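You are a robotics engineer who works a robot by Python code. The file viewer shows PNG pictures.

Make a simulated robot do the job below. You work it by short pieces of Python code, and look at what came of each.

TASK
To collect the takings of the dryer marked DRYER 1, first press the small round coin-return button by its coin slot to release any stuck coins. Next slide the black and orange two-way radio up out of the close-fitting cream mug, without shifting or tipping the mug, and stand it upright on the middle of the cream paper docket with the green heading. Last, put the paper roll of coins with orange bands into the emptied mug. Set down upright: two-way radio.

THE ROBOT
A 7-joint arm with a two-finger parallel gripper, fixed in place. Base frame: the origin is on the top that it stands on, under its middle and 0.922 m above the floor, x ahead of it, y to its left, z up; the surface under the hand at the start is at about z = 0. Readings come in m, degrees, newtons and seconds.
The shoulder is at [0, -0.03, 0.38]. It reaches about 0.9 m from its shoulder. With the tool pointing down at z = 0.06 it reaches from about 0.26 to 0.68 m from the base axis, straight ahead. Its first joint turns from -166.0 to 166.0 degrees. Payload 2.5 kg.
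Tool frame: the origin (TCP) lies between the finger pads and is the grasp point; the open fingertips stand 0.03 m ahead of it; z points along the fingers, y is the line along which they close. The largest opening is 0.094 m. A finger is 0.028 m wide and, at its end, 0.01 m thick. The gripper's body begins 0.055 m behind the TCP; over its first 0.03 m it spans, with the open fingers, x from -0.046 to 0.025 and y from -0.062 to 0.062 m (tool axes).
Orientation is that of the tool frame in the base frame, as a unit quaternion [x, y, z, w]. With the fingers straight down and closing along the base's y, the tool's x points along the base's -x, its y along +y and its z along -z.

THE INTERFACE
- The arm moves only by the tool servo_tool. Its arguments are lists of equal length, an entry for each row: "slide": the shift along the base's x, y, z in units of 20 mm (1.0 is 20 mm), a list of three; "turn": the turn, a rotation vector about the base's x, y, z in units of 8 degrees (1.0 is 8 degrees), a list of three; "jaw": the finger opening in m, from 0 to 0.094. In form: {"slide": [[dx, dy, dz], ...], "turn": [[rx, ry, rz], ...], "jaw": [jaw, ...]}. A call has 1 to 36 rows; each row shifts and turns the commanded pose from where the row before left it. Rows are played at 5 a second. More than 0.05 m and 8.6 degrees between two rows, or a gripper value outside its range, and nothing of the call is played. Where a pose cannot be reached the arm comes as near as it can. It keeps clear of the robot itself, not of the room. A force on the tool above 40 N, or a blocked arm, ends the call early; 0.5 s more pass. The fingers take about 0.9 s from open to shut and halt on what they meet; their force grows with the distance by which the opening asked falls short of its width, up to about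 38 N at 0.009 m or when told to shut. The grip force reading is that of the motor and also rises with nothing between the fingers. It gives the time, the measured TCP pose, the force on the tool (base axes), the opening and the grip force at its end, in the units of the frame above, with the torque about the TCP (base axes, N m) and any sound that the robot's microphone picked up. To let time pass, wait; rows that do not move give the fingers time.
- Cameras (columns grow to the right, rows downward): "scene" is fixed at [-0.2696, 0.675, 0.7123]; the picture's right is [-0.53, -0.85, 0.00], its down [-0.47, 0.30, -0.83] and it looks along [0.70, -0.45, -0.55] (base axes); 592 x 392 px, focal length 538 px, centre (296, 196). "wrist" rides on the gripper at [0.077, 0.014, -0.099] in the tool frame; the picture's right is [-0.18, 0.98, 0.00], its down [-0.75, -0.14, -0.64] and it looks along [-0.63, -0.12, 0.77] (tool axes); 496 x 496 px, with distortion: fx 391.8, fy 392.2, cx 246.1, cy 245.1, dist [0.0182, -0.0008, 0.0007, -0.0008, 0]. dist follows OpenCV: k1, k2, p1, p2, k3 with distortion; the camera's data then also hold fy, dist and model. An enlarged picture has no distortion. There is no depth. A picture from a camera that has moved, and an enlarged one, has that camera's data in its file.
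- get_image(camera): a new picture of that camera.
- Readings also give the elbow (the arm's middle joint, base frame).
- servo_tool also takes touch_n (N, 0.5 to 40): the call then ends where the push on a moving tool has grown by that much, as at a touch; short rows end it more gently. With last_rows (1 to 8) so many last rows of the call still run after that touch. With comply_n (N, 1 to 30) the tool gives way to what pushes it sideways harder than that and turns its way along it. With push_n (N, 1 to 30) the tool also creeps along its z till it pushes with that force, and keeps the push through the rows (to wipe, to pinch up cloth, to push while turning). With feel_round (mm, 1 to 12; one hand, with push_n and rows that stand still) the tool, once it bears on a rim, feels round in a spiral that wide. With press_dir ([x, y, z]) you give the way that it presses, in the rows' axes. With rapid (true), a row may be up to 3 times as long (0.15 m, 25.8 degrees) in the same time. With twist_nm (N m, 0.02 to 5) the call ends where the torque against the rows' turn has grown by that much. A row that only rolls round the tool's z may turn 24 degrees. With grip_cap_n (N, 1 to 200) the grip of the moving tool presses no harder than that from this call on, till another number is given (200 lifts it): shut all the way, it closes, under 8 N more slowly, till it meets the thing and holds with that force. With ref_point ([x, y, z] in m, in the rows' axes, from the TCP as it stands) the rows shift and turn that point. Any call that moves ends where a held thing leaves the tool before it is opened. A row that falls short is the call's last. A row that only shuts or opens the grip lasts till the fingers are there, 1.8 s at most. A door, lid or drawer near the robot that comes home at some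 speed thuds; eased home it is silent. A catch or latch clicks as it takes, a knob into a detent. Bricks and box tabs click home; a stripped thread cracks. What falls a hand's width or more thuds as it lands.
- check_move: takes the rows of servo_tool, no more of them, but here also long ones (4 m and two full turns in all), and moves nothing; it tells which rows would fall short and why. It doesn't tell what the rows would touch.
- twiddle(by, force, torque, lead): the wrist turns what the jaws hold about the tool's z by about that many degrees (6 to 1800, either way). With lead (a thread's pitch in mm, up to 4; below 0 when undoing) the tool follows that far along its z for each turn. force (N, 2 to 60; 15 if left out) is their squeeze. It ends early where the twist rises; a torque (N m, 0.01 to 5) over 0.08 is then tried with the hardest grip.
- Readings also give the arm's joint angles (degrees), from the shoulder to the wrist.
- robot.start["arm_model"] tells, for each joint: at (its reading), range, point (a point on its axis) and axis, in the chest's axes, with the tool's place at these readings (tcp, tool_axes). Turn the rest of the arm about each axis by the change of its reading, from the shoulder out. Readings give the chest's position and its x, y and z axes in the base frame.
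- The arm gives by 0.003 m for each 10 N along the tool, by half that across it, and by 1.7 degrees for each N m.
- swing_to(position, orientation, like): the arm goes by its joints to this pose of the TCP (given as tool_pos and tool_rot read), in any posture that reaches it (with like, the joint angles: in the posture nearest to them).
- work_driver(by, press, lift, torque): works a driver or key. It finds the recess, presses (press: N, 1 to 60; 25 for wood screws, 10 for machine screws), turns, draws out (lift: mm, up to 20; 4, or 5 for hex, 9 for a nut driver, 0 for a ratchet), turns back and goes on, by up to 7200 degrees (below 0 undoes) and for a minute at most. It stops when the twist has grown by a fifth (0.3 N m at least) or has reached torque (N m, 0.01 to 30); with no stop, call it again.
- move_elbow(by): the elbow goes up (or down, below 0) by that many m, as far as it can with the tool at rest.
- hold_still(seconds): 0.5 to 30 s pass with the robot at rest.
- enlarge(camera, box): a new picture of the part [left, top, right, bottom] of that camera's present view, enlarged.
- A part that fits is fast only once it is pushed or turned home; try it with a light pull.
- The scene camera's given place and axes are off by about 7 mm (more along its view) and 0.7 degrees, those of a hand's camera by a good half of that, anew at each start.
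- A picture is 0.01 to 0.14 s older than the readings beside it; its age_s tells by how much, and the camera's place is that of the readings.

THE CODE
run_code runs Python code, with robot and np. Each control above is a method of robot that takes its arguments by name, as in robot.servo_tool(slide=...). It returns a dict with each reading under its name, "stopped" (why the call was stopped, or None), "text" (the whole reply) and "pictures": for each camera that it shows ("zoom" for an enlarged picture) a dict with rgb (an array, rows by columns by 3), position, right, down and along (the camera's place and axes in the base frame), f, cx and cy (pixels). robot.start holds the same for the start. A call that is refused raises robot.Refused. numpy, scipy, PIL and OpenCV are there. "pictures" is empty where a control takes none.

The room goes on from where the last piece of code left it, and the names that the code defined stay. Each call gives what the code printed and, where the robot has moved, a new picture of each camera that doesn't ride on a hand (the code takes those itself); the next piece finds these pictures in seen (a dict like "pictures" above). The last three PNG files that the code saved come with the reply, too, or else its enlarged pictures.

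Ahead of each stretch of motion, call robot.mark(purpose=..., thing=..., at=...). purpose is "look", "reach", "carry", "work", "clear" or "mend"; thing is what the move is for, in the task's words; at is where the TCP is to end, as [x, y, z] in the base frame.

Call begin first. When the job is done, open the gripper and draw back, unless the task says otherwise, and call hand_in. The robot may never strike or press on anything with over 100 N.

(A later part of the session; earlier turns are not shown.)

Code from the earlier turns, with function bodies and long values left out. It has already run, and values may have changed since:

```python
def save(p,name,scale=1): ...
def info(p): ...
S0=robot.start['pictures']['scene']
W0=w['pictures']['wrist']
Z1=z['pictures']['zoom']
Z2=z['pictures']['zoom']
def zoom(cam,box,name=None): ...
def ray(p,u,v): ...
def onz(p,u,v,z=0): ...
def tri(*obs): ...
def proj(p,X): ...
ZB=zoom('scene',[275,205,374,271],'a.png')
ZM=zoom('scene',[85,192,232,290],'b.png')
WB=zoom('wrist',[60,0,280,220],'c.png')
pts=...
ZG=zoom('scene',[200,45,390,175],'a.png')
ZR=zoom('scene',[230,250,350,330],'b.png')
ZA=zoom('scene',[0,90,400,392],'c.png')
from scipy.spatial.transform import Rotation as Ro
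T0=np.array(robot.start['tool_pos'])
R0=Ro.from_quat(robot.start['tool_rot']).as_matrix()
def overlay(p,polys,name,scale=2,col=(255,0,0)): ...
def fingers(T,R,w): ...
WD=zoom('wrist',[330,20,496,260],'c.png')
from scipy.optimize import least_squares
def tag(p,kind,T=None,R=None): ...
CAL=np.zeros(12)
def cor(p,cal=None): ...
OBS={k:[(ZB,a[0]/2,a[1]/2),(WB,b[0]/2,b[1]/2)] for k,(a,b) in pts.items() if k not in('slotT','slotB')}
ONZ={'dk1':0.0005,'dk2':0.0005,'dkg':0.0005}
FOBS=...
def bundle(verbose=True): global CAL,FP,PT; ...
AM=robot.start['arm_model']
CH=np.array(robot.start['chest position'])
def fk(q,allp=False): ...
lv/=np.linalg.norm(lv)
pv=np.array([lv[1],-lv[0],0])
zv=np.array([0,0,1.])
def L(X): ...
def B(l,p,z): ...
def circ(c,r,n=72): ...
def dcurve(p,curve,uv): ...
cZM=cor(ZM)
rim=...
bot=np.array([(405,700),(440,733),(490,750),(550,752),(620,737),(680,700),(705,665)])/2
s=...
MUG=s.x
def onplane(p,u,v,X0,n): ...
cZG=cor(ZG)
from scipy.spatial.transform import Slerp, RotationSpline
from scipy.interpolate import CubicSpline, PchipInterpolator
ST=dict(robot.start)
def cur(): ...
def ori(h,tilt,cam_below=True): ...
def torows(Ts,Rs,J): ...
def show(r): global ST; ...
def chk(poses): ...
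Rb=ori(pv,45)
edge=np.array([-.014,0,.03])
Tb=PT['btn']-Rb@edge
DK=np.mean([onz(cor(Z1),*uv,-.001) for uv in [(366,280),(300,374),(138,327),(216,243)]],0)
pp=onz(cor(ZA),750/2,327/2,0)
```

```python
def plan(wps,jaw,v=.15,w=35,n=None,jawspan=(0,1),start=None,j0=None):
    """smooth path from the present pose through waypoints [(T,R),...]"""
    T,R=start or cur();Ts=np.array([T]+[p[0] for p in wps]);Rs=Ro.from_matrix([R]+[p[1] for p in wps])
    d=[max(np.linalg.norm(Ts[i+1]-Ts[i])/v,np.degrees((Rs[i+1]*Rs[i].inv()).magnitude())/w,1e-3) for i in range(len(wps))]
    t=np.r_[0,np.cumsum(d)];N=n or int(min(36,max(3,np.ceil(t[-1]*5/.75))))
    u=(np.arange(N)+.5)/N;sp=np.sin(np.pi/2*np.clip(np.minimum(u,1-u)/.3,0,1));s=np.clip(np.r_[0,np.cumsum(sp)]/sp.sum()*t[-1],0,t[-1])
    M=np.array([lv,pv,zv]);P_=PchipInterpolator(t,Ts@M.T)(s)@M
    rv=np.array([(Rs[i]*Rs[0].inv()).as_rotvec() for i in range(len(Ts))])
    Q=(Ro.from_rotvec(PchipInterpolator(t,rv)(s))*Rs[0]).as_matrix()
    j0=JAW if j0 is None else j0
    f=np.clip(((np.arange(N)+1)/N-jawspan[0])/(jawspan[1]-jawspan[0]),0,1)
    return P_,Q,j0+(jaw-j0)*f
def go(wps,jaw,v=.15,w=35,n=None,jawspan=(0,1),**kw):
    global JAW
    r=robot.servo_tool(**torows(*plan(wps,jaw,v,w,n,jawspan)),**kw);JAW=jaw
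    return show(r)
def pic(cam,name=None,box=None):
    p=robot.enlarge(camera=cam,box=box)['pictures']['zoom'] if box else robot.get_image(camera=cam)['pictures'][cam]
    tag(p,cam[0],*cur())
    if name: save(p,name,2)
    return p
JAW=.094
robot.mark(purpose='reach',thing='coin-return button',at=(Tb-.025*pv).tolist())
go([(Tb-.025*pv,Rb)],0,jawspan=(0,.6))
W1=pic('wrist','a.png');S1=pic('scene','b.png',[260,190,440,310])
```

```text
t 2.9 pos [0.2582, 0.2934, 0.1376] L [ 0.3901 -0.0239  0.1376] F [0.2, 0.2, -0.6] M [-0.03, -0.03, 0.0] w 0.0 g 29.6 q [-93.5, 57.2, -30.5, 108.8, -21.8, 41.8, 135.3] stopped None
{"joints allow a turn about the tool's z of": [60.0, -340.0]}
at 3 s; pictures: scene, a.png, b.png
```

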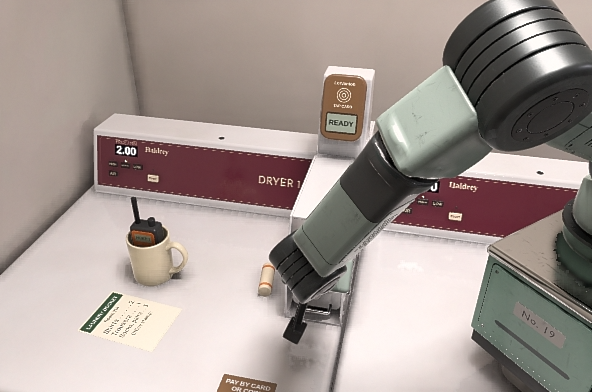

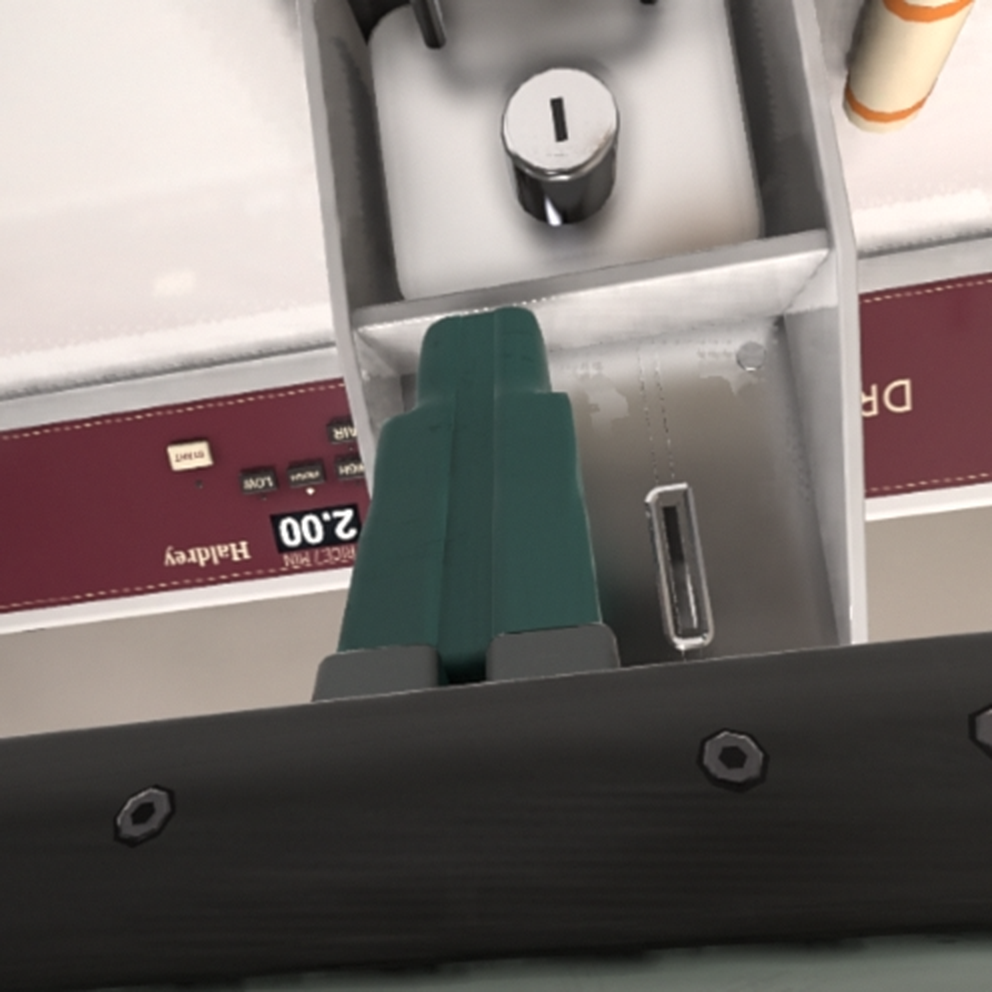

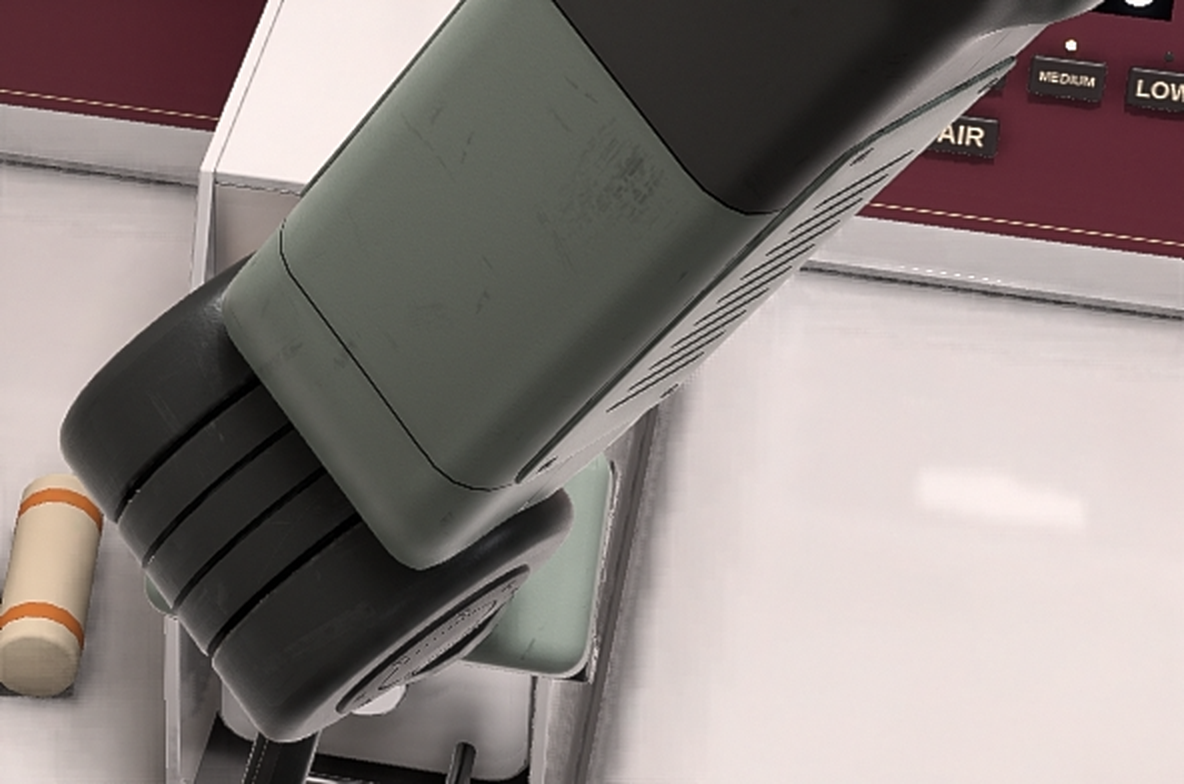

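```python
print([ (k,proj(cor(W1),PT[k])*2) for k in ['btn','screwL','shelfL','faceBL']])
OBS['screwL'].append((W1,751/2,355/2));OBS['shelfL'].append((W1,829/2,249/2))
OBS['lock']=[(ZR,831/2,439/2),(W1,559/2,120/2)];OBS['shelfR']=[(ZR,1101/2,330/2),(W1,354/2,328/2)]
OBS['D']=[(ZA,673/2,222/2),(W0,392/2,621/2),(W1,911/2,410/2)]
OBS['start2']=[(S0,455.5,216.5),(W1,189/2,455/2)]
bundle()
T,R=cur();print('edge',L(T+R@edge),'btn',L(PT['btn']),'low edge',L(T+R@np.array([.014,0,.03])),L(PT['shelfL']),L(PT['shelfR']),L(PT['lock']),L(PT['D']))
print('body low',L(T+R@np.array([.025,0,-.055])))
```

```text
[('btn', array([522.9531, 454.5756])), ('screwL', array([759.3148, 343.457 ])), ('shelfL', array([838.033 , 230.9661])), ('faceBL', array([791.3123, 300.4563]))]
cal [-0.0066  0.0011  0.0003  0.0089  0.0033 -0.0033 -0.0005  0.0002  0.0021
  0.0113  0.0051 -0.0067] fp [0.0019 0.0143 0.0297 0.0021] cost 12.066173264656932 max 2.2604182896379323
btn [0.2955 0.255  0.1288] [[0.3, -0.0], [0.2, 0.0]]
screwL [0.346  0.2872 0.1093] [[0.1, -0.2], [-0.0, -0.1], [0.1, -0.1]]
screwR [0.292  0.2332 0.109 ] [[0.0, -0.0], [0.0, 0.0]]
labTL [0.3154 0.2553 0.181 ] [[-0.1, 0.0], [-0.1, -0.0]]
labBL [0.3155 0.2551 0.165 ] [[0.5, -0.1], [0.4, 0.1]]
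labTR [0.2916 0.2311 0.1807] [[-0.8, 0.2], [-0.6, -0.0]]
labBR [0.2915 0.2306 0.1646] [[0.8, -0.2], [0.6, 0.0]]
faceTL [0.3533 0.2924 0.192 ] [[-0.3, -0.0], [-0.2, -0.1]]
faceTR [0.2873 0.2255 0.1917] [[0.2, -0.1], [0.1, 0.0]]
faceBL [0.3525 0.2933 0.1001] [[-0.9, -0.1], [-0.8, -0.3]]
dk1 [0.4439 0.4726 0.0026] [[0.3, 0.1], [0.3, 0.3]]
dk2 [0.3772 0.5539 0.0026] [[0.1, -0.0], [0.2, 0.1]]
dkg [0.5366 0.5521 0.0027] [[-0.2, 0.3], [-0.4, 0.1]]
shelfL [0.3253 0.32   0.1   ] [[-0.3, -1.8], [-0.2, -0.7], [-0.0, -0.5]]
lock [0.2946 0.2845 0.0622] [[-0.4, -0.2], [-0.2, -0.1]]
shelfR [0.2589 0.2538 0.1   ] [[0.7, 0.8], [0.5, 0.2]]
D [0.656  0.1904 0.089 ] [[0.3, -0.1], [-0.5, -0.2], [0.6, -0.1]]
start2 [ 0.3382 -0.1066  0.0537] [[0.3, 0.5], [0.4, 0.2]]
edge [0.3901 0.0071 0.1262] btn [0.3892 0.0296 0.1288] low edge [ 0.3902 -0.0127  0.1065] [0.4563 0.0049 0.1   ] [0.3626 0.0045 0.1   ] [0.4095 0.0081 0.0622] [0.5977 0.3307 0.089 ]
body low [ 0.3901 -0.0804  0.159 ]
at 3 s; pictures: none, as the robot has not moved
```

```python
def line(steps,jaw,**kw):
    global JAW
    r=robot.servo_tool(slide=[(np.array(s)/.02).tolist() for s in steps],turn=[[0,0,0]]*len(steps),jaw=[jaw]*len(steps),**kw);JAW=jaw
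    return show(r)
T,R=cur()
robot.mark(purpose='work',thing='coin-return button',at=(T+B(-.0006,.032,.0024)).tolist())
r=line([B(-.00015,.0045,.0006)]*4+[B(0,.002,0)]*5,0,touch_n=1.5)
T,R=cur();print('edge',L(T+R@edge),L(np.array(r['force'])))
rem=.0435-L(T+R@edge)[1];n=int(np.ceil(rem/.0012))
r=line([B(0,rem/n,0)]*n,0,touch_n=9)
T,R=cur();print('edge',L(T+R@edge),L(np.array(r['force'])));print(r['text'])
W2=pic('wrist','a.png')
```

```text
t 5.4 pos [0.2766, 0.2754, 0.1414] L [0.3903 0.0018 0.1414] F [-0.7, 1.8, 0.4] M [0.0, 0.03, 0.01] w 0.0 g 29.1 q [-91.8, 56.6, -32.1, 111.3, -23.1, 38.6, 134.1] stopped stopped in row 9: the force on the tool changed by as much as was asked; the commanded pose now lies on the row's line, as far along as the tool got
{"joints allow a turn about the tool's z of": [70.0, -340.0], 'stopped in row 9': "the force on the tool changed by as much as was asked; the commanded pose now lies on the row's line, as far along as the tool got"}
edge [0.3903 0.0329 0.13  ] [ 0.7821 -1.7659  0.4   ]
t 7.9 pos [0.2789, 0.273, 0.1403] L [0.3902 0.0051 0.1403] F [-2.3, 2.0, -1.0] M [0.05, 0.03, -0.02] w 0.0 g 29.3 q [-91.9, 56.5, -32.4, 111.8, -23.3, 37.9, 134.1] stopped stopped in row 9: the force on the tool changed by as much as was asked; the commanded pose now lies on the row's line, as far along as the tool got
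{"joints allow a turn about the tool's z of": [70.0, -340.0], 'heard': 'click', 'stopped in row 9': "the force on the tool changed by as much as was asked; the commanded pose now lies on the row's line, as far along as the tool got"}
edge [0.3903 0.0362 0.1288] [-0.2047 -3.0411 -1.    ]
clock: 7.9
tool_pos: [0.2789, 0.273, 0.1403]
tool_rot: [0.354, 0.855, -0.142, 0.353]
force: [-2.3, 2.0, -1.0]
moment: [0.05, 0.03, -0.02]
gripper_width: 0.0
grasp_force: 29.3
joint angles: [-91.9, 56.5, -32.4, 111.8, -23.3, 37.9, 134.1]
elbow: [0.0095, 0.2913, 0.5555]
joints allow a turn about the tool's z of: [70.0, -340.0]
chest position: [0.001, -0.0009, 0.3815]
chest axes: [[1.0, 0.0, 0.0], [0.0, 1.0, 0.0], [0.0, 0.0, 1.0]]
heard: click
stopped in row 9: the force on the tool changed by as much as was asked; the commanded pose now lies on the row's line, as far along as the tool got
at 8 s; pictures: scene, a.png
```

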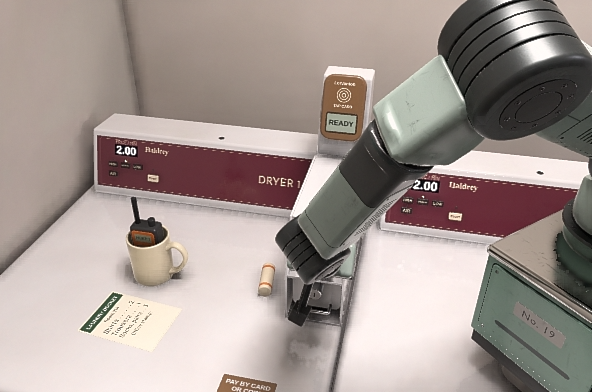

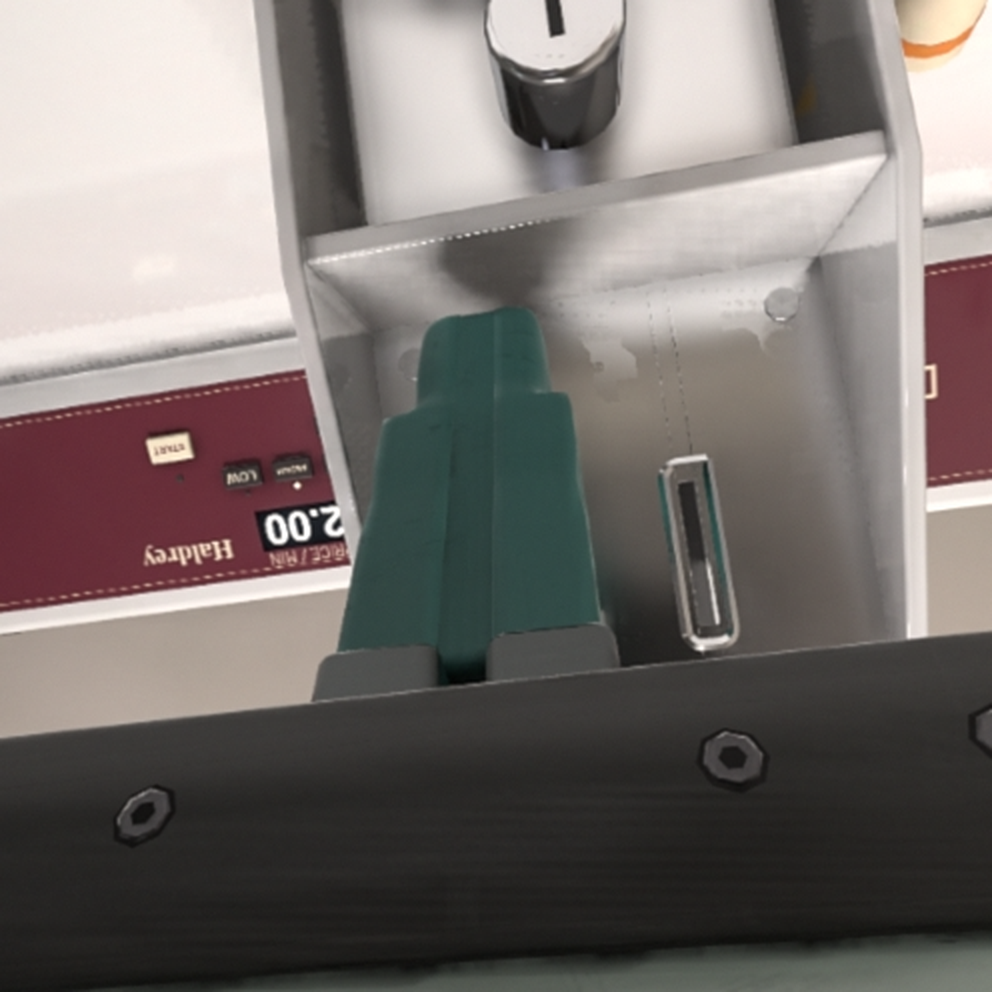

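```python
OBS['screwL'].append((W2,781/2,304/2));OBS['shelfL'].append((W2,887/2,155/2));OBS['shelfR'].append((W2,306/2,263/2));OBS['start2'].append((W2,169/2,447/2))
bundle(False);print(CAL,FP)
def boxpts(x0,x1,y0,y1,z0,z1,s=.006):
    g=[np.linspace(a,b,max(2,int(np.ceil(abs(b-a)/s))+1)) for a,b in((x0,x1),(y0,y1),(z0,z1))]
    return np.array(np.meshgrid(*g)).reshape(3,-1).T
def hand(w):
    h=w/2+.0015;d={}
    d['tips']=np.vstack([boxpts(-.014,.014,s*h,s*(h+.010),0,.03,.003) for s in(-1,1)])
    d['fing']=np.vstack([boxpts(-.0155,.0155,s*h,s*(h+.0145),-.07,.002,.004) for s in(-1,1)])
    d['body']=np.vstack([boxpts(-.025,.025,-.047,.047,-.11,-.055),boxpts(-.046,-.025,-.03,.03,-.11,-.055)])
    d['cam']=boxpts(.06,.115,-.008,.038,-.135,-.085)
    return d
def dbox(Pw):
    Q=Pw@np.array([lv,pv,zv]).T
    dl=np.maximum(.357-Q[:,0],Q[:,0]-.462)
    n=np.array([-.09,.04]);n/=np.linalg.norm(n)
    d2=np.max([.004-Q[:,1],Q[:,2]-.197,(Q[:,1]-.004)*n[0]+(Q[:,2]-.107)*n[1]],0)
    return np.where((dl<0)&(d2<0),np.maximum(dl,d2),np.hypot(np.maximum(dl,0),np.maximum(d2,0)))
cZM=cor(ZM)
s=least_squares(lambda x:np.r_[dcurve(cZM,circ([x[0],x[1],x[2]],x[3]),rim),dcurve(cZM,circ([x[0],x[1],FP[3]+.003],x[4]),bot)],[.56,.49,.095,.04,.038],x_scale=.01)
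MUG=s.x;print(MUG,L(MUG[:3]))
Rr=ori(lv,35);m=L(MUG[:3]);T,R=cur();sl=Slerp([0,1],Ro.from_matrix([R,Rr]))
Tpre=B(m[0]-.013-.06,m[1],.168)
wps=[(B(.395,-.025,.146),sl(.02).as_matrix()),(B(.52,-.025,.168),sl(.5).as_matrix()),(Tpre,Rr)]
P_,Q,J=plan(wps,.066,jawspan=(.35,.9))
for t,q,j in zip(P_[1:],Q[1:],J): print(L(t),round(j,3),{k:round(dbox(t+v@q.T).min(),3) for k,v in hand(j).items()})
print(robot.check_move(**torows(P_,Q,J))['text'])
```

```text
[-0.0044  0.0039 -0.0011  0.0131  0.0006 -0.0035 -0.0007 -0.0002  0.0011
  0.0064  0.006  -0.0072] [0.002  0.0144 0.0291 0.0025]
[0.5641 0.4823 0.0969 0.0403 0.0382] [0.7398 0.0597 0.0969]
[0.3906 0.0006 0.141 ] 0.0 {'tips': np.float64(-0.016), 'fing': np.float64(0.009), 'body': np.float64(0.051), 'cam': np.float64(0.118)}
[ 0.392  -0.0135  0.1432] 0.0 {'tips': np.float64(-0.003), 'fing': np.float64(0.023), 'body': np.float64(0.065), 'cam': np.float64(0.132)}
[ 0.3953 -0.025   0.1462] 0.0 {'tips': np.float64(0.009), 'fing': np.float64(0.034), 'body': np.float64(0.076), 'cam': np.float64(0.143)}
[ 0.4028 -0.025   0.1498] 0.0 {'tips': np.float64(0.01), 'fing': np.float64(0.035), 'body': np.float64(0.076), 'cam': np.float64(0.144)}
[ 0.4162 -0.025   0.154 ] 0.0 {'tips': np.float64(0.011), 'fing': np.float64(0.036), 'body': np.float64(0.075), 'cam': np.float64(0.145)}
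[ 0.4345 -0.025   0.1583] 0.0 {'tips': np.float64(0.012), 'fing': np.float64(0.036), 'body': np.float64(0.073), 'cam': np.float64(0.144)}
[ 0.4558 -0.025   0.1622] 0.002 {'tips': np.float64(0.014), 'fing': np.float64(0.036), 'body': np.float64(0.071), 'cam': np.float64(0.141)}
[ 0.4783 -0.025   0.1653] 0.009 {'tips': np.float64(0.022), 'fing': np.float64(0.035), 'body': np.float64(0.067), 'cam': np.float64(0.136)}
[ 0.5008 -0.025   0.1673] 0.015 {'tips': np.float64(0.035), 'fing': np.float64(0.042), 'body': np.float64(0.061), 'cam': np.float64(0.129)}
[ 0.5215 -0.025   0.168 ] 0.021 {'tips': np.float64(0.052), 'fing': np.float64(0.049), 'body': np.float64(0.059), 'cam': np.float64(0.122)}
[ 0.5414 -0.0222  0.168 ] 0.027 {'tips': np.float64(0.064), 'fing': np.float64(0.059), 'body': np.float64(0.058), 'cam': np.float64(0.112)}
[ 0.5616 -0.015   0.168 ] 0.034 {'tips': np.float64(0.078), 'fing': np.float64(0.068), 'body': np.float64(0.053), 'cam': np.float64(0.097)}
[ 0.5823 -0.0042  0.168 ] 0.04 {'tips': np.float64(0.097), 'fing': np.float64(0.071), 'body': np.float64(0.056), 'cam': np.float64(0.079)}
[0.6032 0.0094 0.168 ] 0.046 {'tips': np.float64(0.119), 'fing': np.float64(0.08), 'body': np.float64(0.063), 'cam': np.float64(0.055)}
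[0.6233 0.0244 0.168 ] 0.053 {'tips': np.float64(0.142), 'fing': np.float64(0.101), 'body': np.float64(0.082), 'cam': np.float64(0.035)}
[0.6411 0.0385 0.168 ] 0.059 {'tips': np.float64(0.162), 'fing': np.float64(0.122), 'body': np.float64(0.1), 'cam': np.float64(0.024)}
[0.6549 0.0499 0.168 ] 0.065 {'tips': np.float64(0.179), 'fing': np.float64(0.138), 'body': np.float64(0.116), 'cam': np.float64(0.026)}
[0.6638 0.0572 0.168 ] 0.066 {'tips': np.float64(0.19), 'fing': np.float64(0.149), 'body': np.float64(0.126), 'cam': np.float64(0.034)}
[0.6668 0.0597 0.168 ] 0.066 {'tips': np.float64(0.193), 'fing': np.float64(0.153), 'body': np.float64(0.13), 'cam': np.float64(0.037)}
every row is in reach
at 8 s; pictures: scene
```

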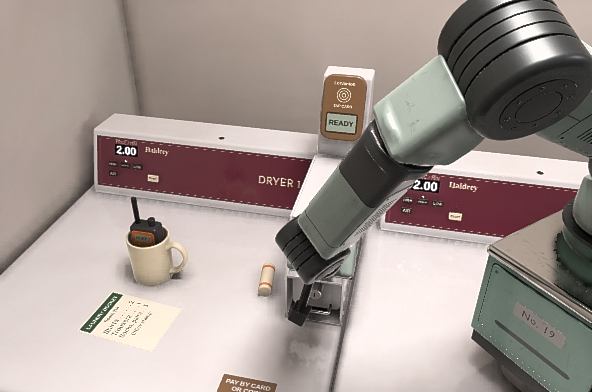

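```python
Tc=B(.393,-.036,.148)
robot.mark(purpose='clear',thing='coin-return button',at=Tc.tolist())
go([(Tc,Rb)],0,n=3)
robot.mark(purpose='reach',thing='two-way radio',at=Tpre.tolist())
go([(B(.53,-.025,.166),sl(.5).as_matrix()),(Tpre,Rr)],.066,jawspan=(.25,.9))
W3=pic('wrist','a.png');S3=pic('scene','b.png',[85,160,280,290]);S3b=pic('scene','c.png',[240,200,435,330])
```

```text
t 8.9 pos [0.2526, 0.3021, 0.1473] L [ 0.3923 -0.034   0.1473] F [-0.2, 0.4, 0.4] M [0.01, 0.01, -0.01] w 0.0 g 30.0 q [-94.5, 56.4, -30.7, 107.6, -21.1, 44.3, 134.4] stopped None
{"joints allow a turn about the tool's z of": [60.0, -340.0]}
t 12.9 pos [0.5115, 0.4299, 0.1692] L [0.6655 0.0593 0.1692] F [0.2, 0.5, -0.1] M [0.01, 0.03, 0.01] w 0.0647 g 0.0 q [-28.2, 58.6, 21.5, 81.3, -63.0, 13.5, 47.5] stopped None
{"joints allow a turn about the tool's z of": [230.0, -230.0]}
at 13 s; pictures: scene, a.png, b.png, c.png
```

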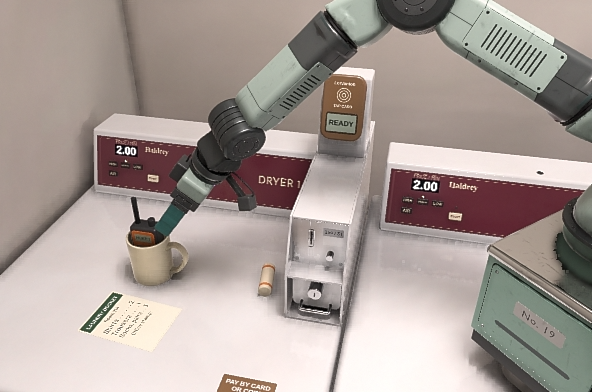

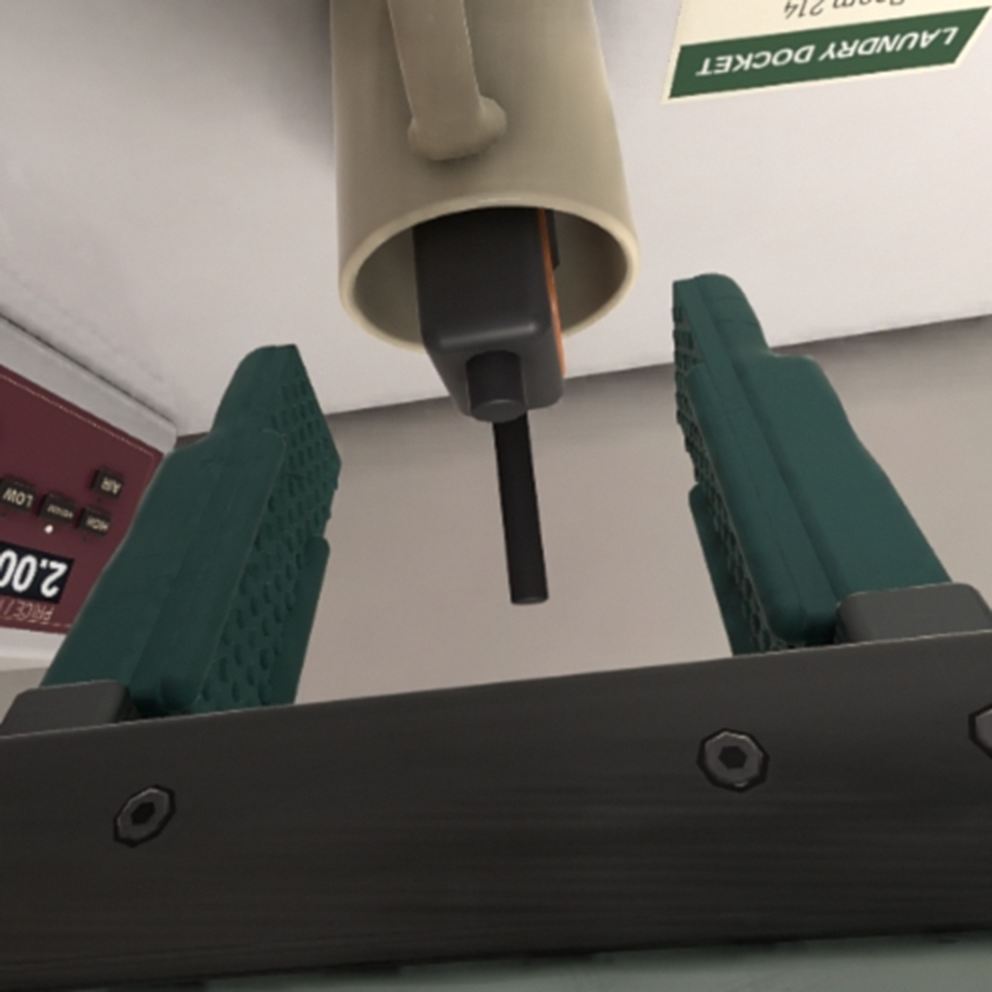

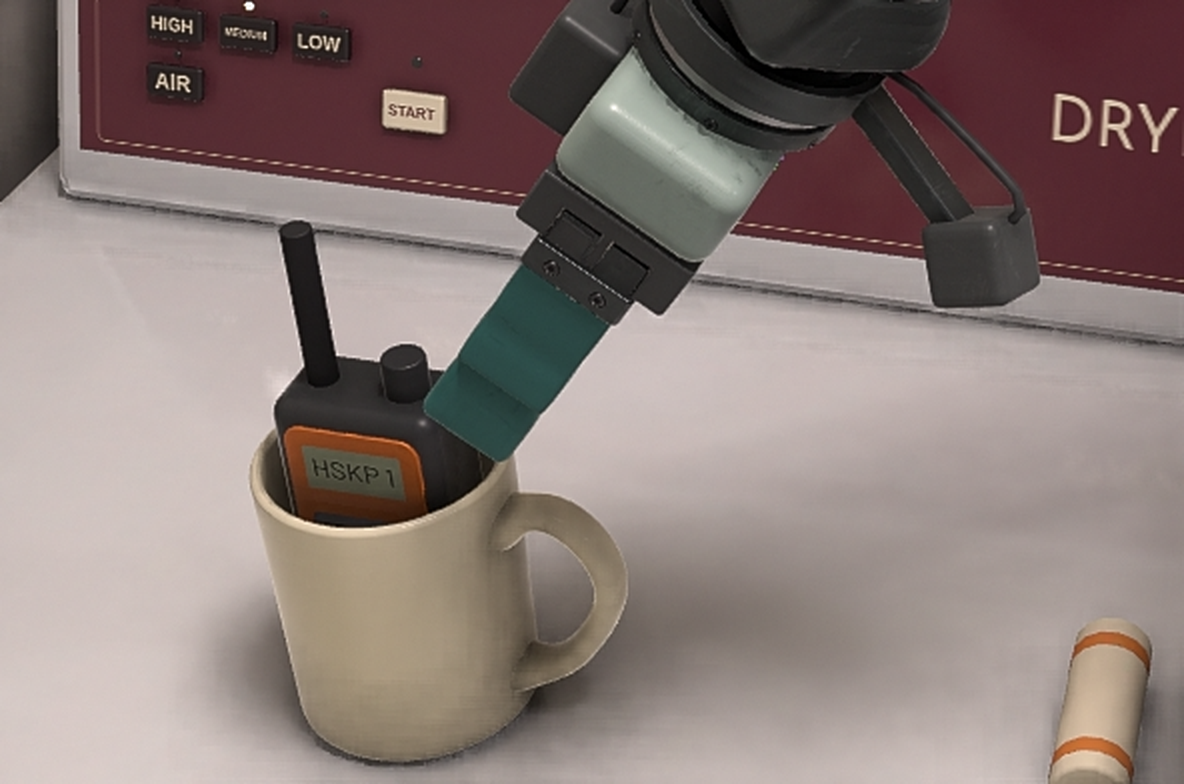

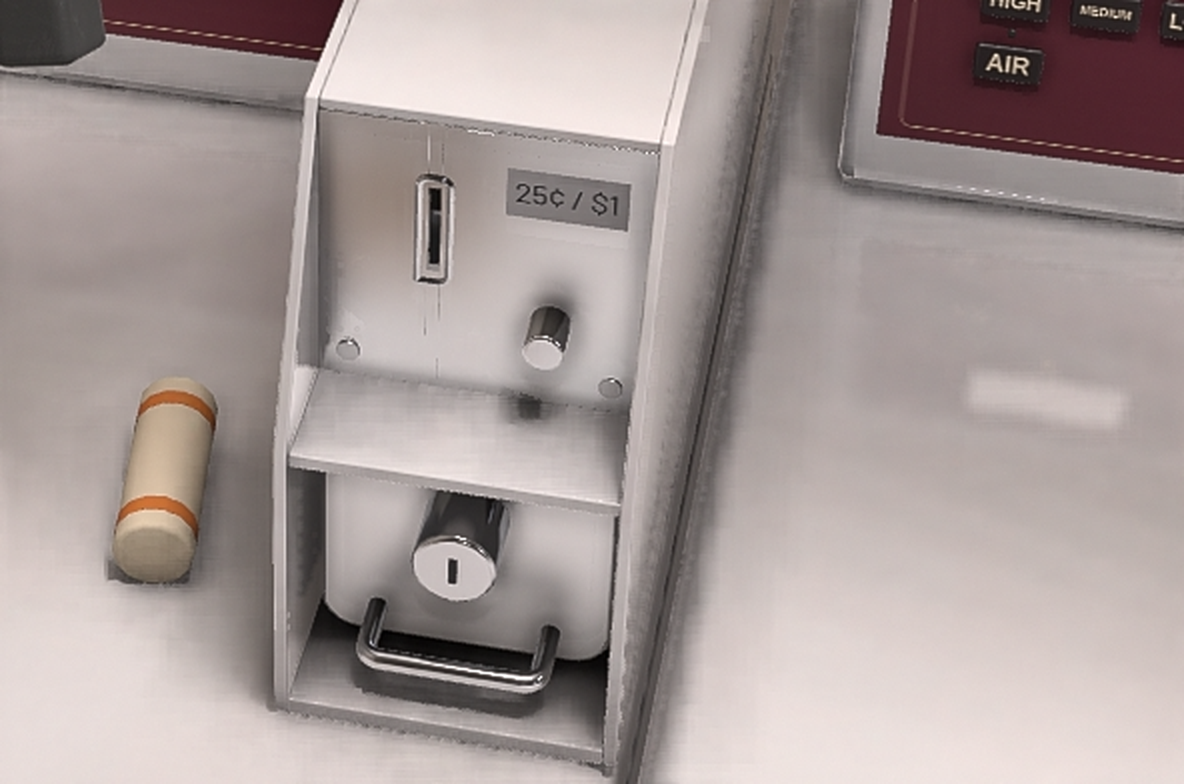

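```python
W3z=pic('wrist','a.png',[135,85,360,310]);S3z=pic('scene','b.png',[100,190,200,256])
OBS['antT']=[(ZM,391/2,47/2),(W3,530/2,600/2)];OBS['knobT']=[(ZM,534/2,217/2),(W3,498/2,409/2)]
OBS['dk3']=[(Z1,138,327),(W3,962/2,65/2)];OBS['dk4']=[(Z1,216,243),(W3,662/2,103/2)];OBS['dkg'].append((W3,680/2,45/2));ONZ.update(dk3=.0005,dk4=.0005)
OBS['air']=[(S3,175/2,83/2),(W3,109/2,484/2)];OBS['led']=[(S3,249/2,5/2),(W3,49/2,529/2)]
FOBS+=[(W3,673/2,282/2,1,1,.0647),(W3,295/2,344/2,1,-1,.0647),(W3,342/2,464/2,-1,-1,.0647)]
bundle()
for k in ['antT','knobT','dk1','dk2','dk3','dk4']: print(k,L(PT[k]))
overlay(cor(S3),fingers(*cur(),.068),'c.png')
```

```text
cal [-0.0104  0.0047  0.0056  0.0137  0.0081 -0.0075  0.0004 -0.0009  0.0041
  0.0057 -0.0022 -0.0098] fp [0.0013 0.0141 0.0299 0.    ] cost 39.75448302724013 max 3.91095836777616
btn [0.2971 0.2533 0.129 ] [[0.1, -0.0], [0.1, 0.0]]
screwL [0.3475 0.2851 0.1094] [[-0.2, -0.5], [-0.0, -0.2], [1.1, 1.1], [-1.0, -1.1]]
screwR [0.2935 0.2314 0.1094] [[-0.2, 0.0], [-0.1, -0.0]]
labTL [0.3166 0.2541 0.1812] [[-0.1, 0.0], [-0.1, -0.0]]
labBL [0.3168 0.2537 0.1652] [[0.4, -0.1], [0.3, 0.1]]
labTR [0.2928 0.2301 0.1811] [[-0.9, 0.2], [-0.7, -0.0]]
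labBR [0.2929 0.2294 0.165 ] [[0.6, -0.2], [0.5, 0.0]]
faceTL [0.3544 0.291  0.1918] [[-0.2, -0.0], [-0.2, -0.1]]
faceTR [0.2885 0.2246 0.1921] [[0.0, -0.0], [0.0, 0.0]]
faceBL [0.354 0.291 0.1  ] [[-1.0, -0.1], [-0.9, -0.4]]
dk1 [0.4465 0.4687 0.0006] [[-0.1, 0.4], [-0.2, 0.2]]
dk2 [0.3796 0.5498 0.0005] [[-0.1, -0.1], [-0.1, -0.1]]
dkg [0.5386 0.5474 0.0005] [[-0.0, 0.2], [-1.5, -0.5], [0.4, 0.8]]
shelfL [0.3271 0.3178 0.0999] [[-1.0, -2.0], [0.2, -0.6], [0.9, 1.1], [-1.4, -1.4]]
lock [0.2978 0.2806 0.0602] [[0.5, 0.3], [0.3, 0.1]]
shelfR [0.2612 0.2513 0.0999] [[1.1, 0.1], [2.7, 1.7], [-0.8, -1.3]]
D [0.6582 0.186  0.0888] [[0.7, -0.3], [-1.2, -0.4], [1.7, -0.3]]
start2 [ 0.3398 -0.109   0.0559] [[0.5, 0.5], [3.3, 0.5], [-1.2, -0.3]]
antT [0.576  0.489  0.1762] [[-0.0, 0.1], [-0.0, 0.1]]
knobT [0.556  0.4688 0.1338] [[0.1, 0.7], [-0.2, 0.4]]
dk3 [0.4921 0.6424 0.0006] [[0.4, 0.9], [-0.3, 0.4]]
dk4 [0.5585 0.561  0.0005] [[-0.2, -1.0], [0.3, -0.3]]
air [0.8981 0.4503 0.0536] [[0.1, -0.3], [0.2, -0.3]]
led [0.8858 0.4196 0.0856] [[0.1, -0.2], [0.1, -0.1]]
antT [0.7529 0.0634 0.1762]
knobT [0.7245 0.0635 0.1338]
dk1 [ 0.6471 -0.0141  0.0006]
dk2 [ 0.6575 -0.1187  0.0005]
dk3 [ 0.8025 -0.1043  0.0006]
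dk4 [0.7916 0.0002 0.0005]
at 13 s; pictures: a.png, b.png, c.png
```

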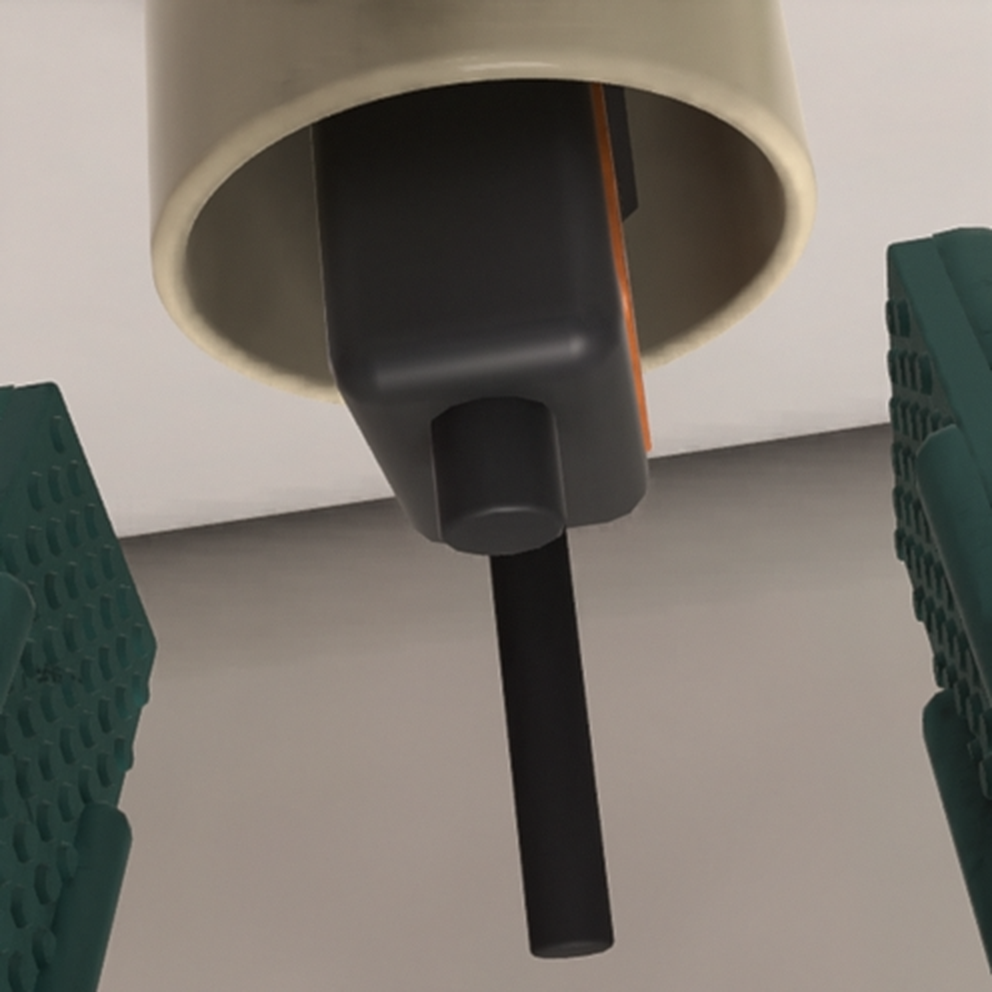

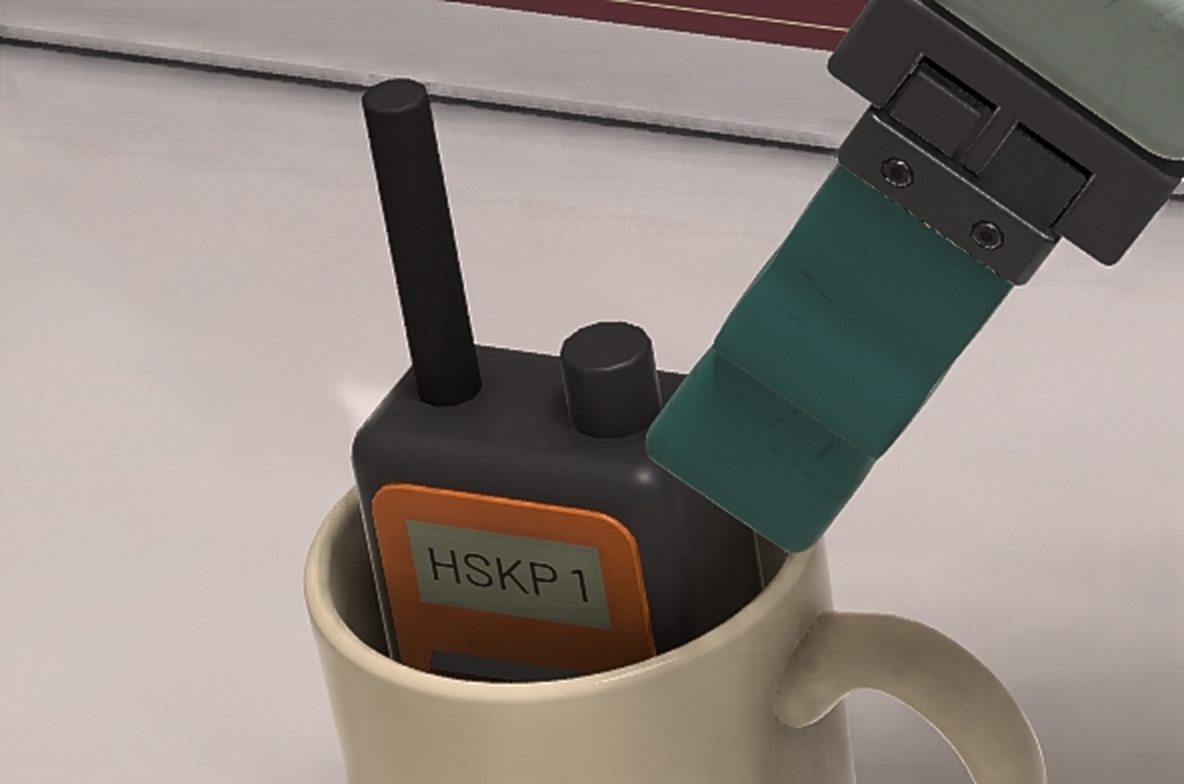

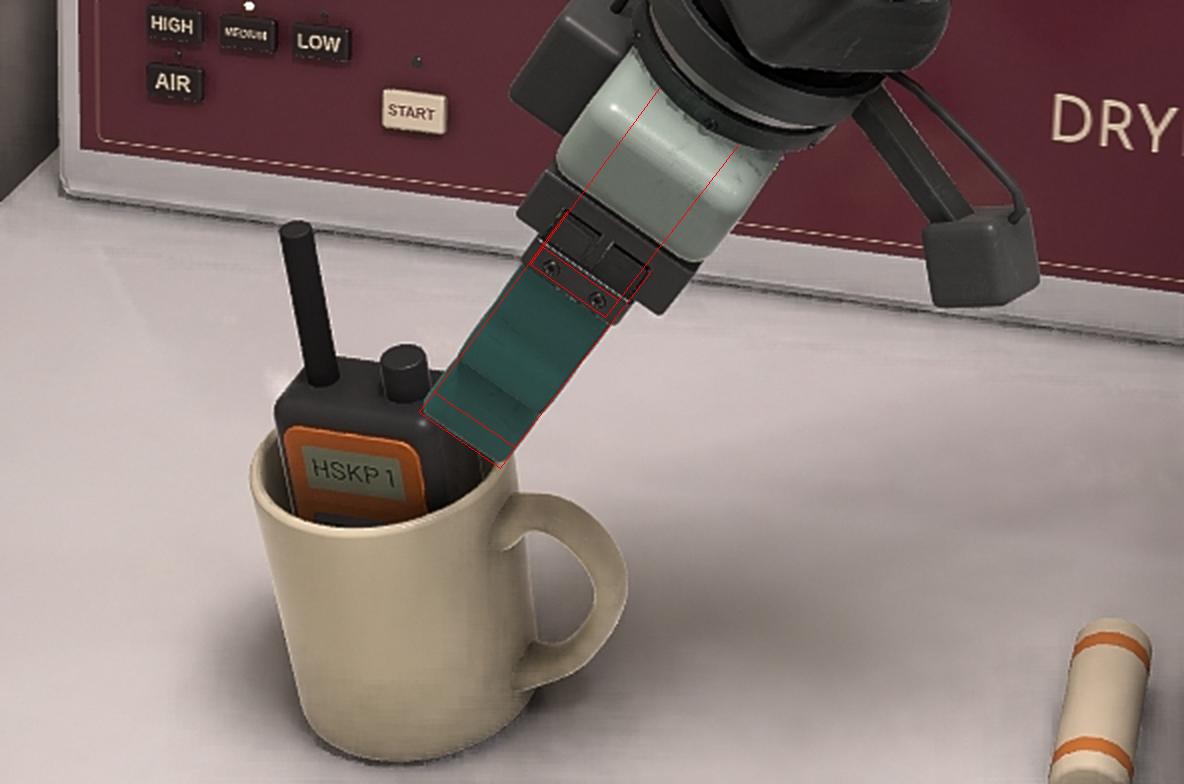

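```python
cZM=cor(ZM);cW=cor(W3z);cS=cor(S3z)
rimw=np.array([(152,255),(170,315),(220,362),(280,390),(335,401),(650,372),(720,338),(780,285),(815,205)])/2
rimin=np.array([(187,260),(215,195),(310,125),(430,87),(520,78),(620,86),(720,118),(783,190)])/2
s=least_squares(lambda x:np.r_[dcurve(cZM,circ(x[:3],x[3]),rim),dcurve(cW,circ(x[:3],x[3]),rimw),dcurve(cW,circ(x[:3]+[0,0,.0015],x[4]),rimin)],[.56,.48,.095,.04,.036],x_scale=.01)
MUG=s.x;print(MUG,L(MUG[:3]),np.abs(s.fun).max())
from scipy.spatial import ConvexHull
g=np.random.default_rng(0).normal(size=(500,3));g/=np.linalg.norm(g,axis=1)[:,None]
def projN(p,X):
    d=X-p['position'];z=d@p['along'];return np.c_[p['cx']+p['f']*(d@p['right'])/z,p['cy']+p['f']*(d@p['down'])/z]
def rbox(x):
    l,p,zt,yaw,hw,ht,r=x;a=np.cos(yaw)*lv+np.sin(yaw)*pv;b=-np.sin(yaw)*lv+np.cos(yaw)*pv
    C=[B(l,p,z)+i*(hw-r)*a+j*(ht-r)*b for i in(-1,1) for j in(-1,1) for z in(zt-r,.012)]
    return np.vstack([c+r*g for c in C])
def sil(p,X,uv):
    h=ConvexHull(projN(p,X));return (np.array(uv)@h.equations[:,:2].T+h.equations[:,2]).max(1)
sw=np.array([(313,135),(321,250),(329,350),(345,403),(380,472),(405,520),(435,542),(580,526),(620,519),(645,495),(645,455),(590,90),(610,220)])/2
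ss=np.array([(362,298),(370,345),(383,415),(372,268),(395,242),(455,216),(495,223),(580,235),(610,241),(622,262),(630,320),(637,370)])/2
s=least_squares(lambda x:np.r_[sil(cW,rbox(x),sw),sil(cZM,rbox(x),ss)],[.738,.063,.121,0,.026,.017,.005],x_scale=[.01,.01,.01,.3,.01,.01,.01])
RAD=s.x;print(RAD,np.degrees(RAD[3]),s.fun.round(1))
T,R=cur();print(L(R[:,0]),L(R[:,1]),L(R[:,2]))
for k,(uv,val) in dict(mot1=((511,95),.015),mot2=((563,133),.015),railA=((516,213),.046),railB=((660,316),.046),cam1=((935,307),.028),cam2=((1005,305),.028),cam3=((1038,280),0.0),cam4=((923,232),.028)).items():
    print(k,R.T@(onplane(cor(S3),uv[0]/2,uv[1]/2,T+R[:,1]*val,R[:,1])-T))
```

```text
[0.5649 0.478  0.0938 0.0403 0.037 ] [0.7373 0.0632 0.0938] 3.1998728808238655
[0.7378 0.0635 0.1205 0.0165 0.0263 0.0159 0.0043] 0.9461113489320752 [-0.6 -0.  -0.1  0.3  0.4  0.1 -1.2  0.8  0.2  0.3  1.7 -1.9 -0.4 -0.1
  0.4  0.7 -0.3 -0.7  0.1 -0.3  0.3  0.1  0.5  0.  -0.3]
[-0.8174 -0.0008 -0.5761] [ 0.0034 -1.     -0.0035] [ 0.5761  0.0048 -0.8174]
mot1 [-0.0452  0.015  -0.0613]
mot2 [-0.0277  0.015  -0.0611]
railA [-0.0246  0.046  -0.0545]
railB [ 0.023   0.046  -0.0541]
cam1 [ 0.0811  0.028  -0.0983]
cam2 [ 0.0953  0.028  -0.1131]
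cam3 [ 0.1018  0.     -0.1054]
cam4 [ 0.0654  0.028  -0.1168]
at 13 s; pictures: none, as the robot has not moved
```

```python
hd=np.cos(.008)*lv+np.sin(.008)*pv;Rr=ori(hd,35)
Tg=B(.7243,.063,.1308)
robot.mark(purpose='reach',thing='two-way radio',at=Tg.tolist())
go([(B(.712,.063,.148),Rr),(Tg,Rr)],.05,n=8,jawspan=(.3,1))
W4=pic('wrist','a.png');S4=pic('scene','b.png',[85,192,232,290])
T,R=cur();print(L(T+R@np.array([.014,0,.03])),L(R[:,1]))
```

```text
t 14.8 pos [0.5557, 0.4719, 0.1298] L [0.7265 0.061  0.1298] F [0.6, -0.5, 0.1] M [-0.02, 0.0, -0.01] w 0.0497 g 0.1 q [-27.5, 73.4, 31.1, 59.1, -58.2, 24.0, 32.5] stopped None
{"joints allow a turn about the tool's z of": [210.0, -210.0]}
[0.732  0.0611 0.0972] [ 0.0096 -1.      0.0005]
at 15 s; pictures: scene, a.png, b.png
```

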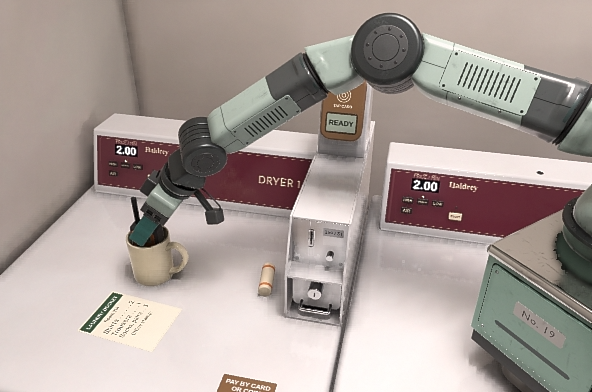

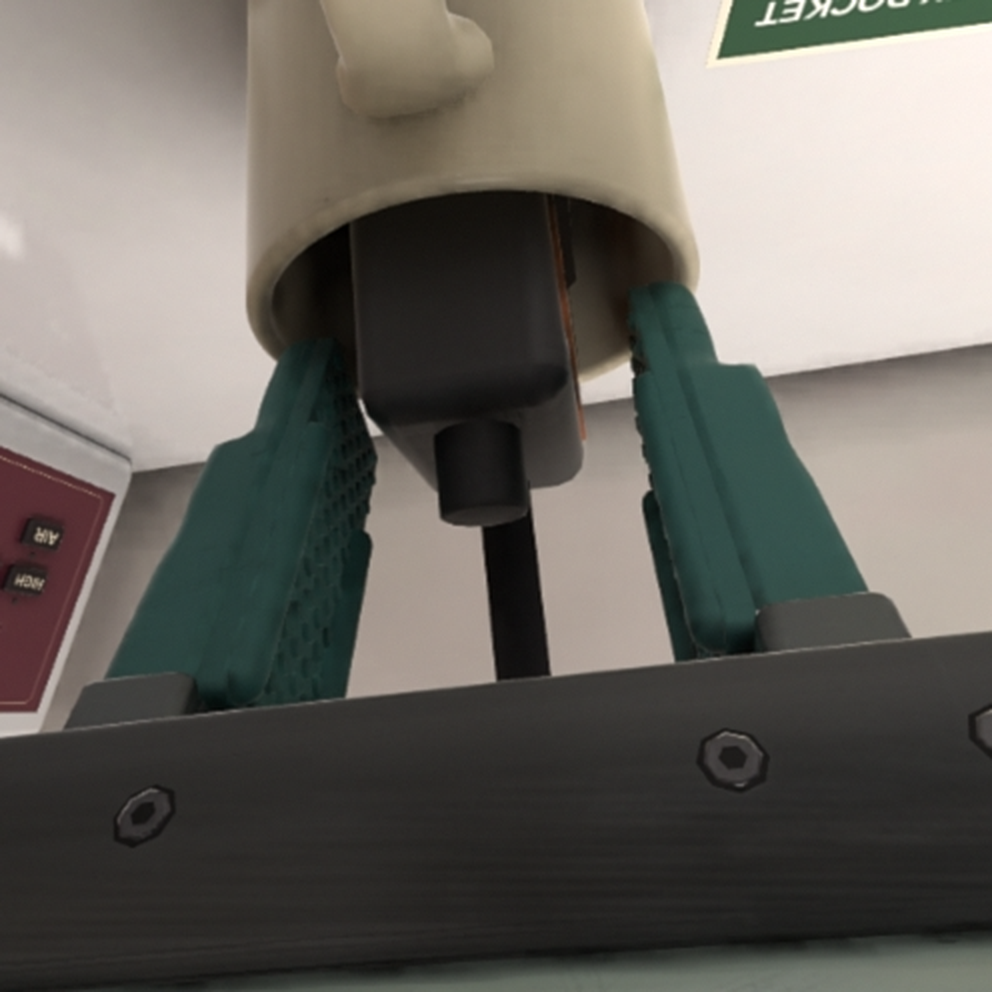

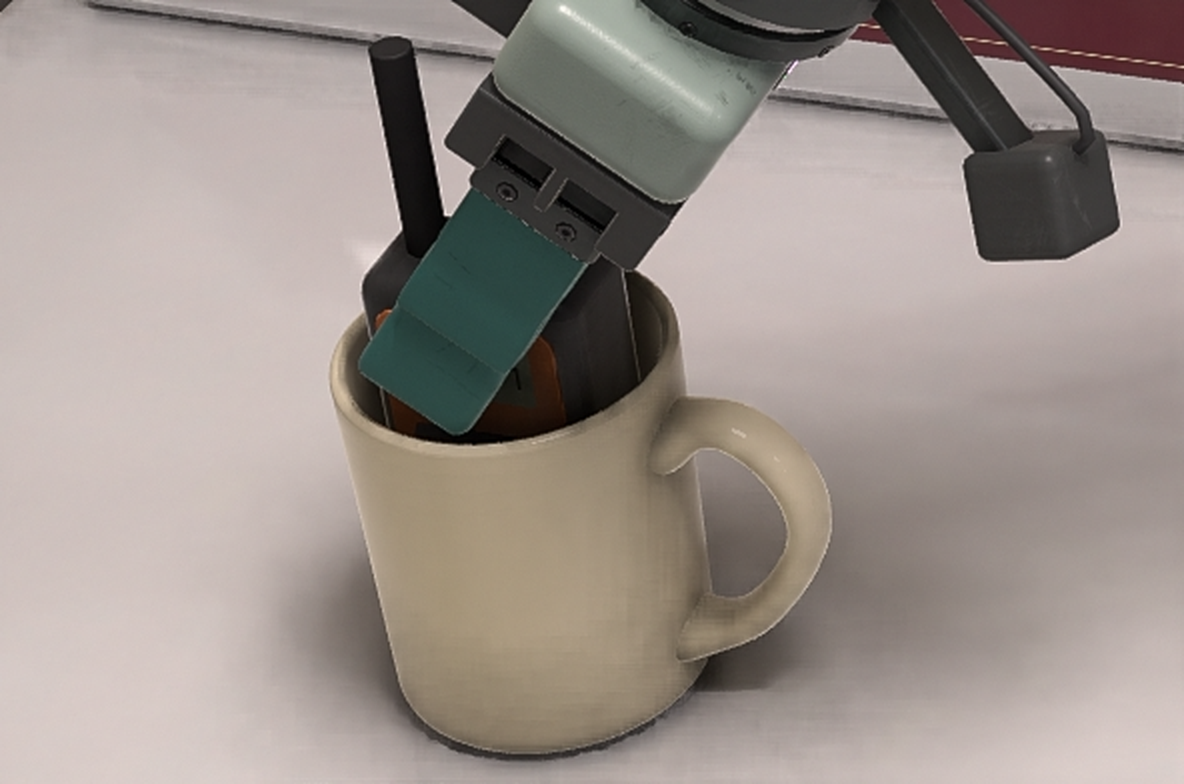

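```python
global_=None
r=robot.servo_tool(slide=[(B(-.0005,.001,.0002)/.02).tolist()]*2+[[0,0,0]]*2,turn=[[0,0,0]]*4,jaw=[.046,.042,0,0],grip_cap_n=30);JAW=0;show(r)
print(L(np.array(r['elbow'])))
W5=pic('wrist','a.png');S5=pic('scene','b.png',[85,192,232,290])
TG,RG=cur()
```

```text
t 16.4 pos [0.5572, 0.4683, 0.1298] L [0.725  0.0646 0.1298] F [-0.3, 0.3, 0.4] M [-0.02, 0.0, -0.02] w 0.0357 g 28.7 q [-26.9, 73.3, 31.5, 59.5, -58.2, 23.7, 31.7] stopped None
{'mean force': [-0.13, -0.23, -0.11], "joints allow a turn about the tool's z of": [210.0, -210.0]}
[0.3255 0.1173 0.4544]
at 16 s; pictures: scene, a.png, b.png
```

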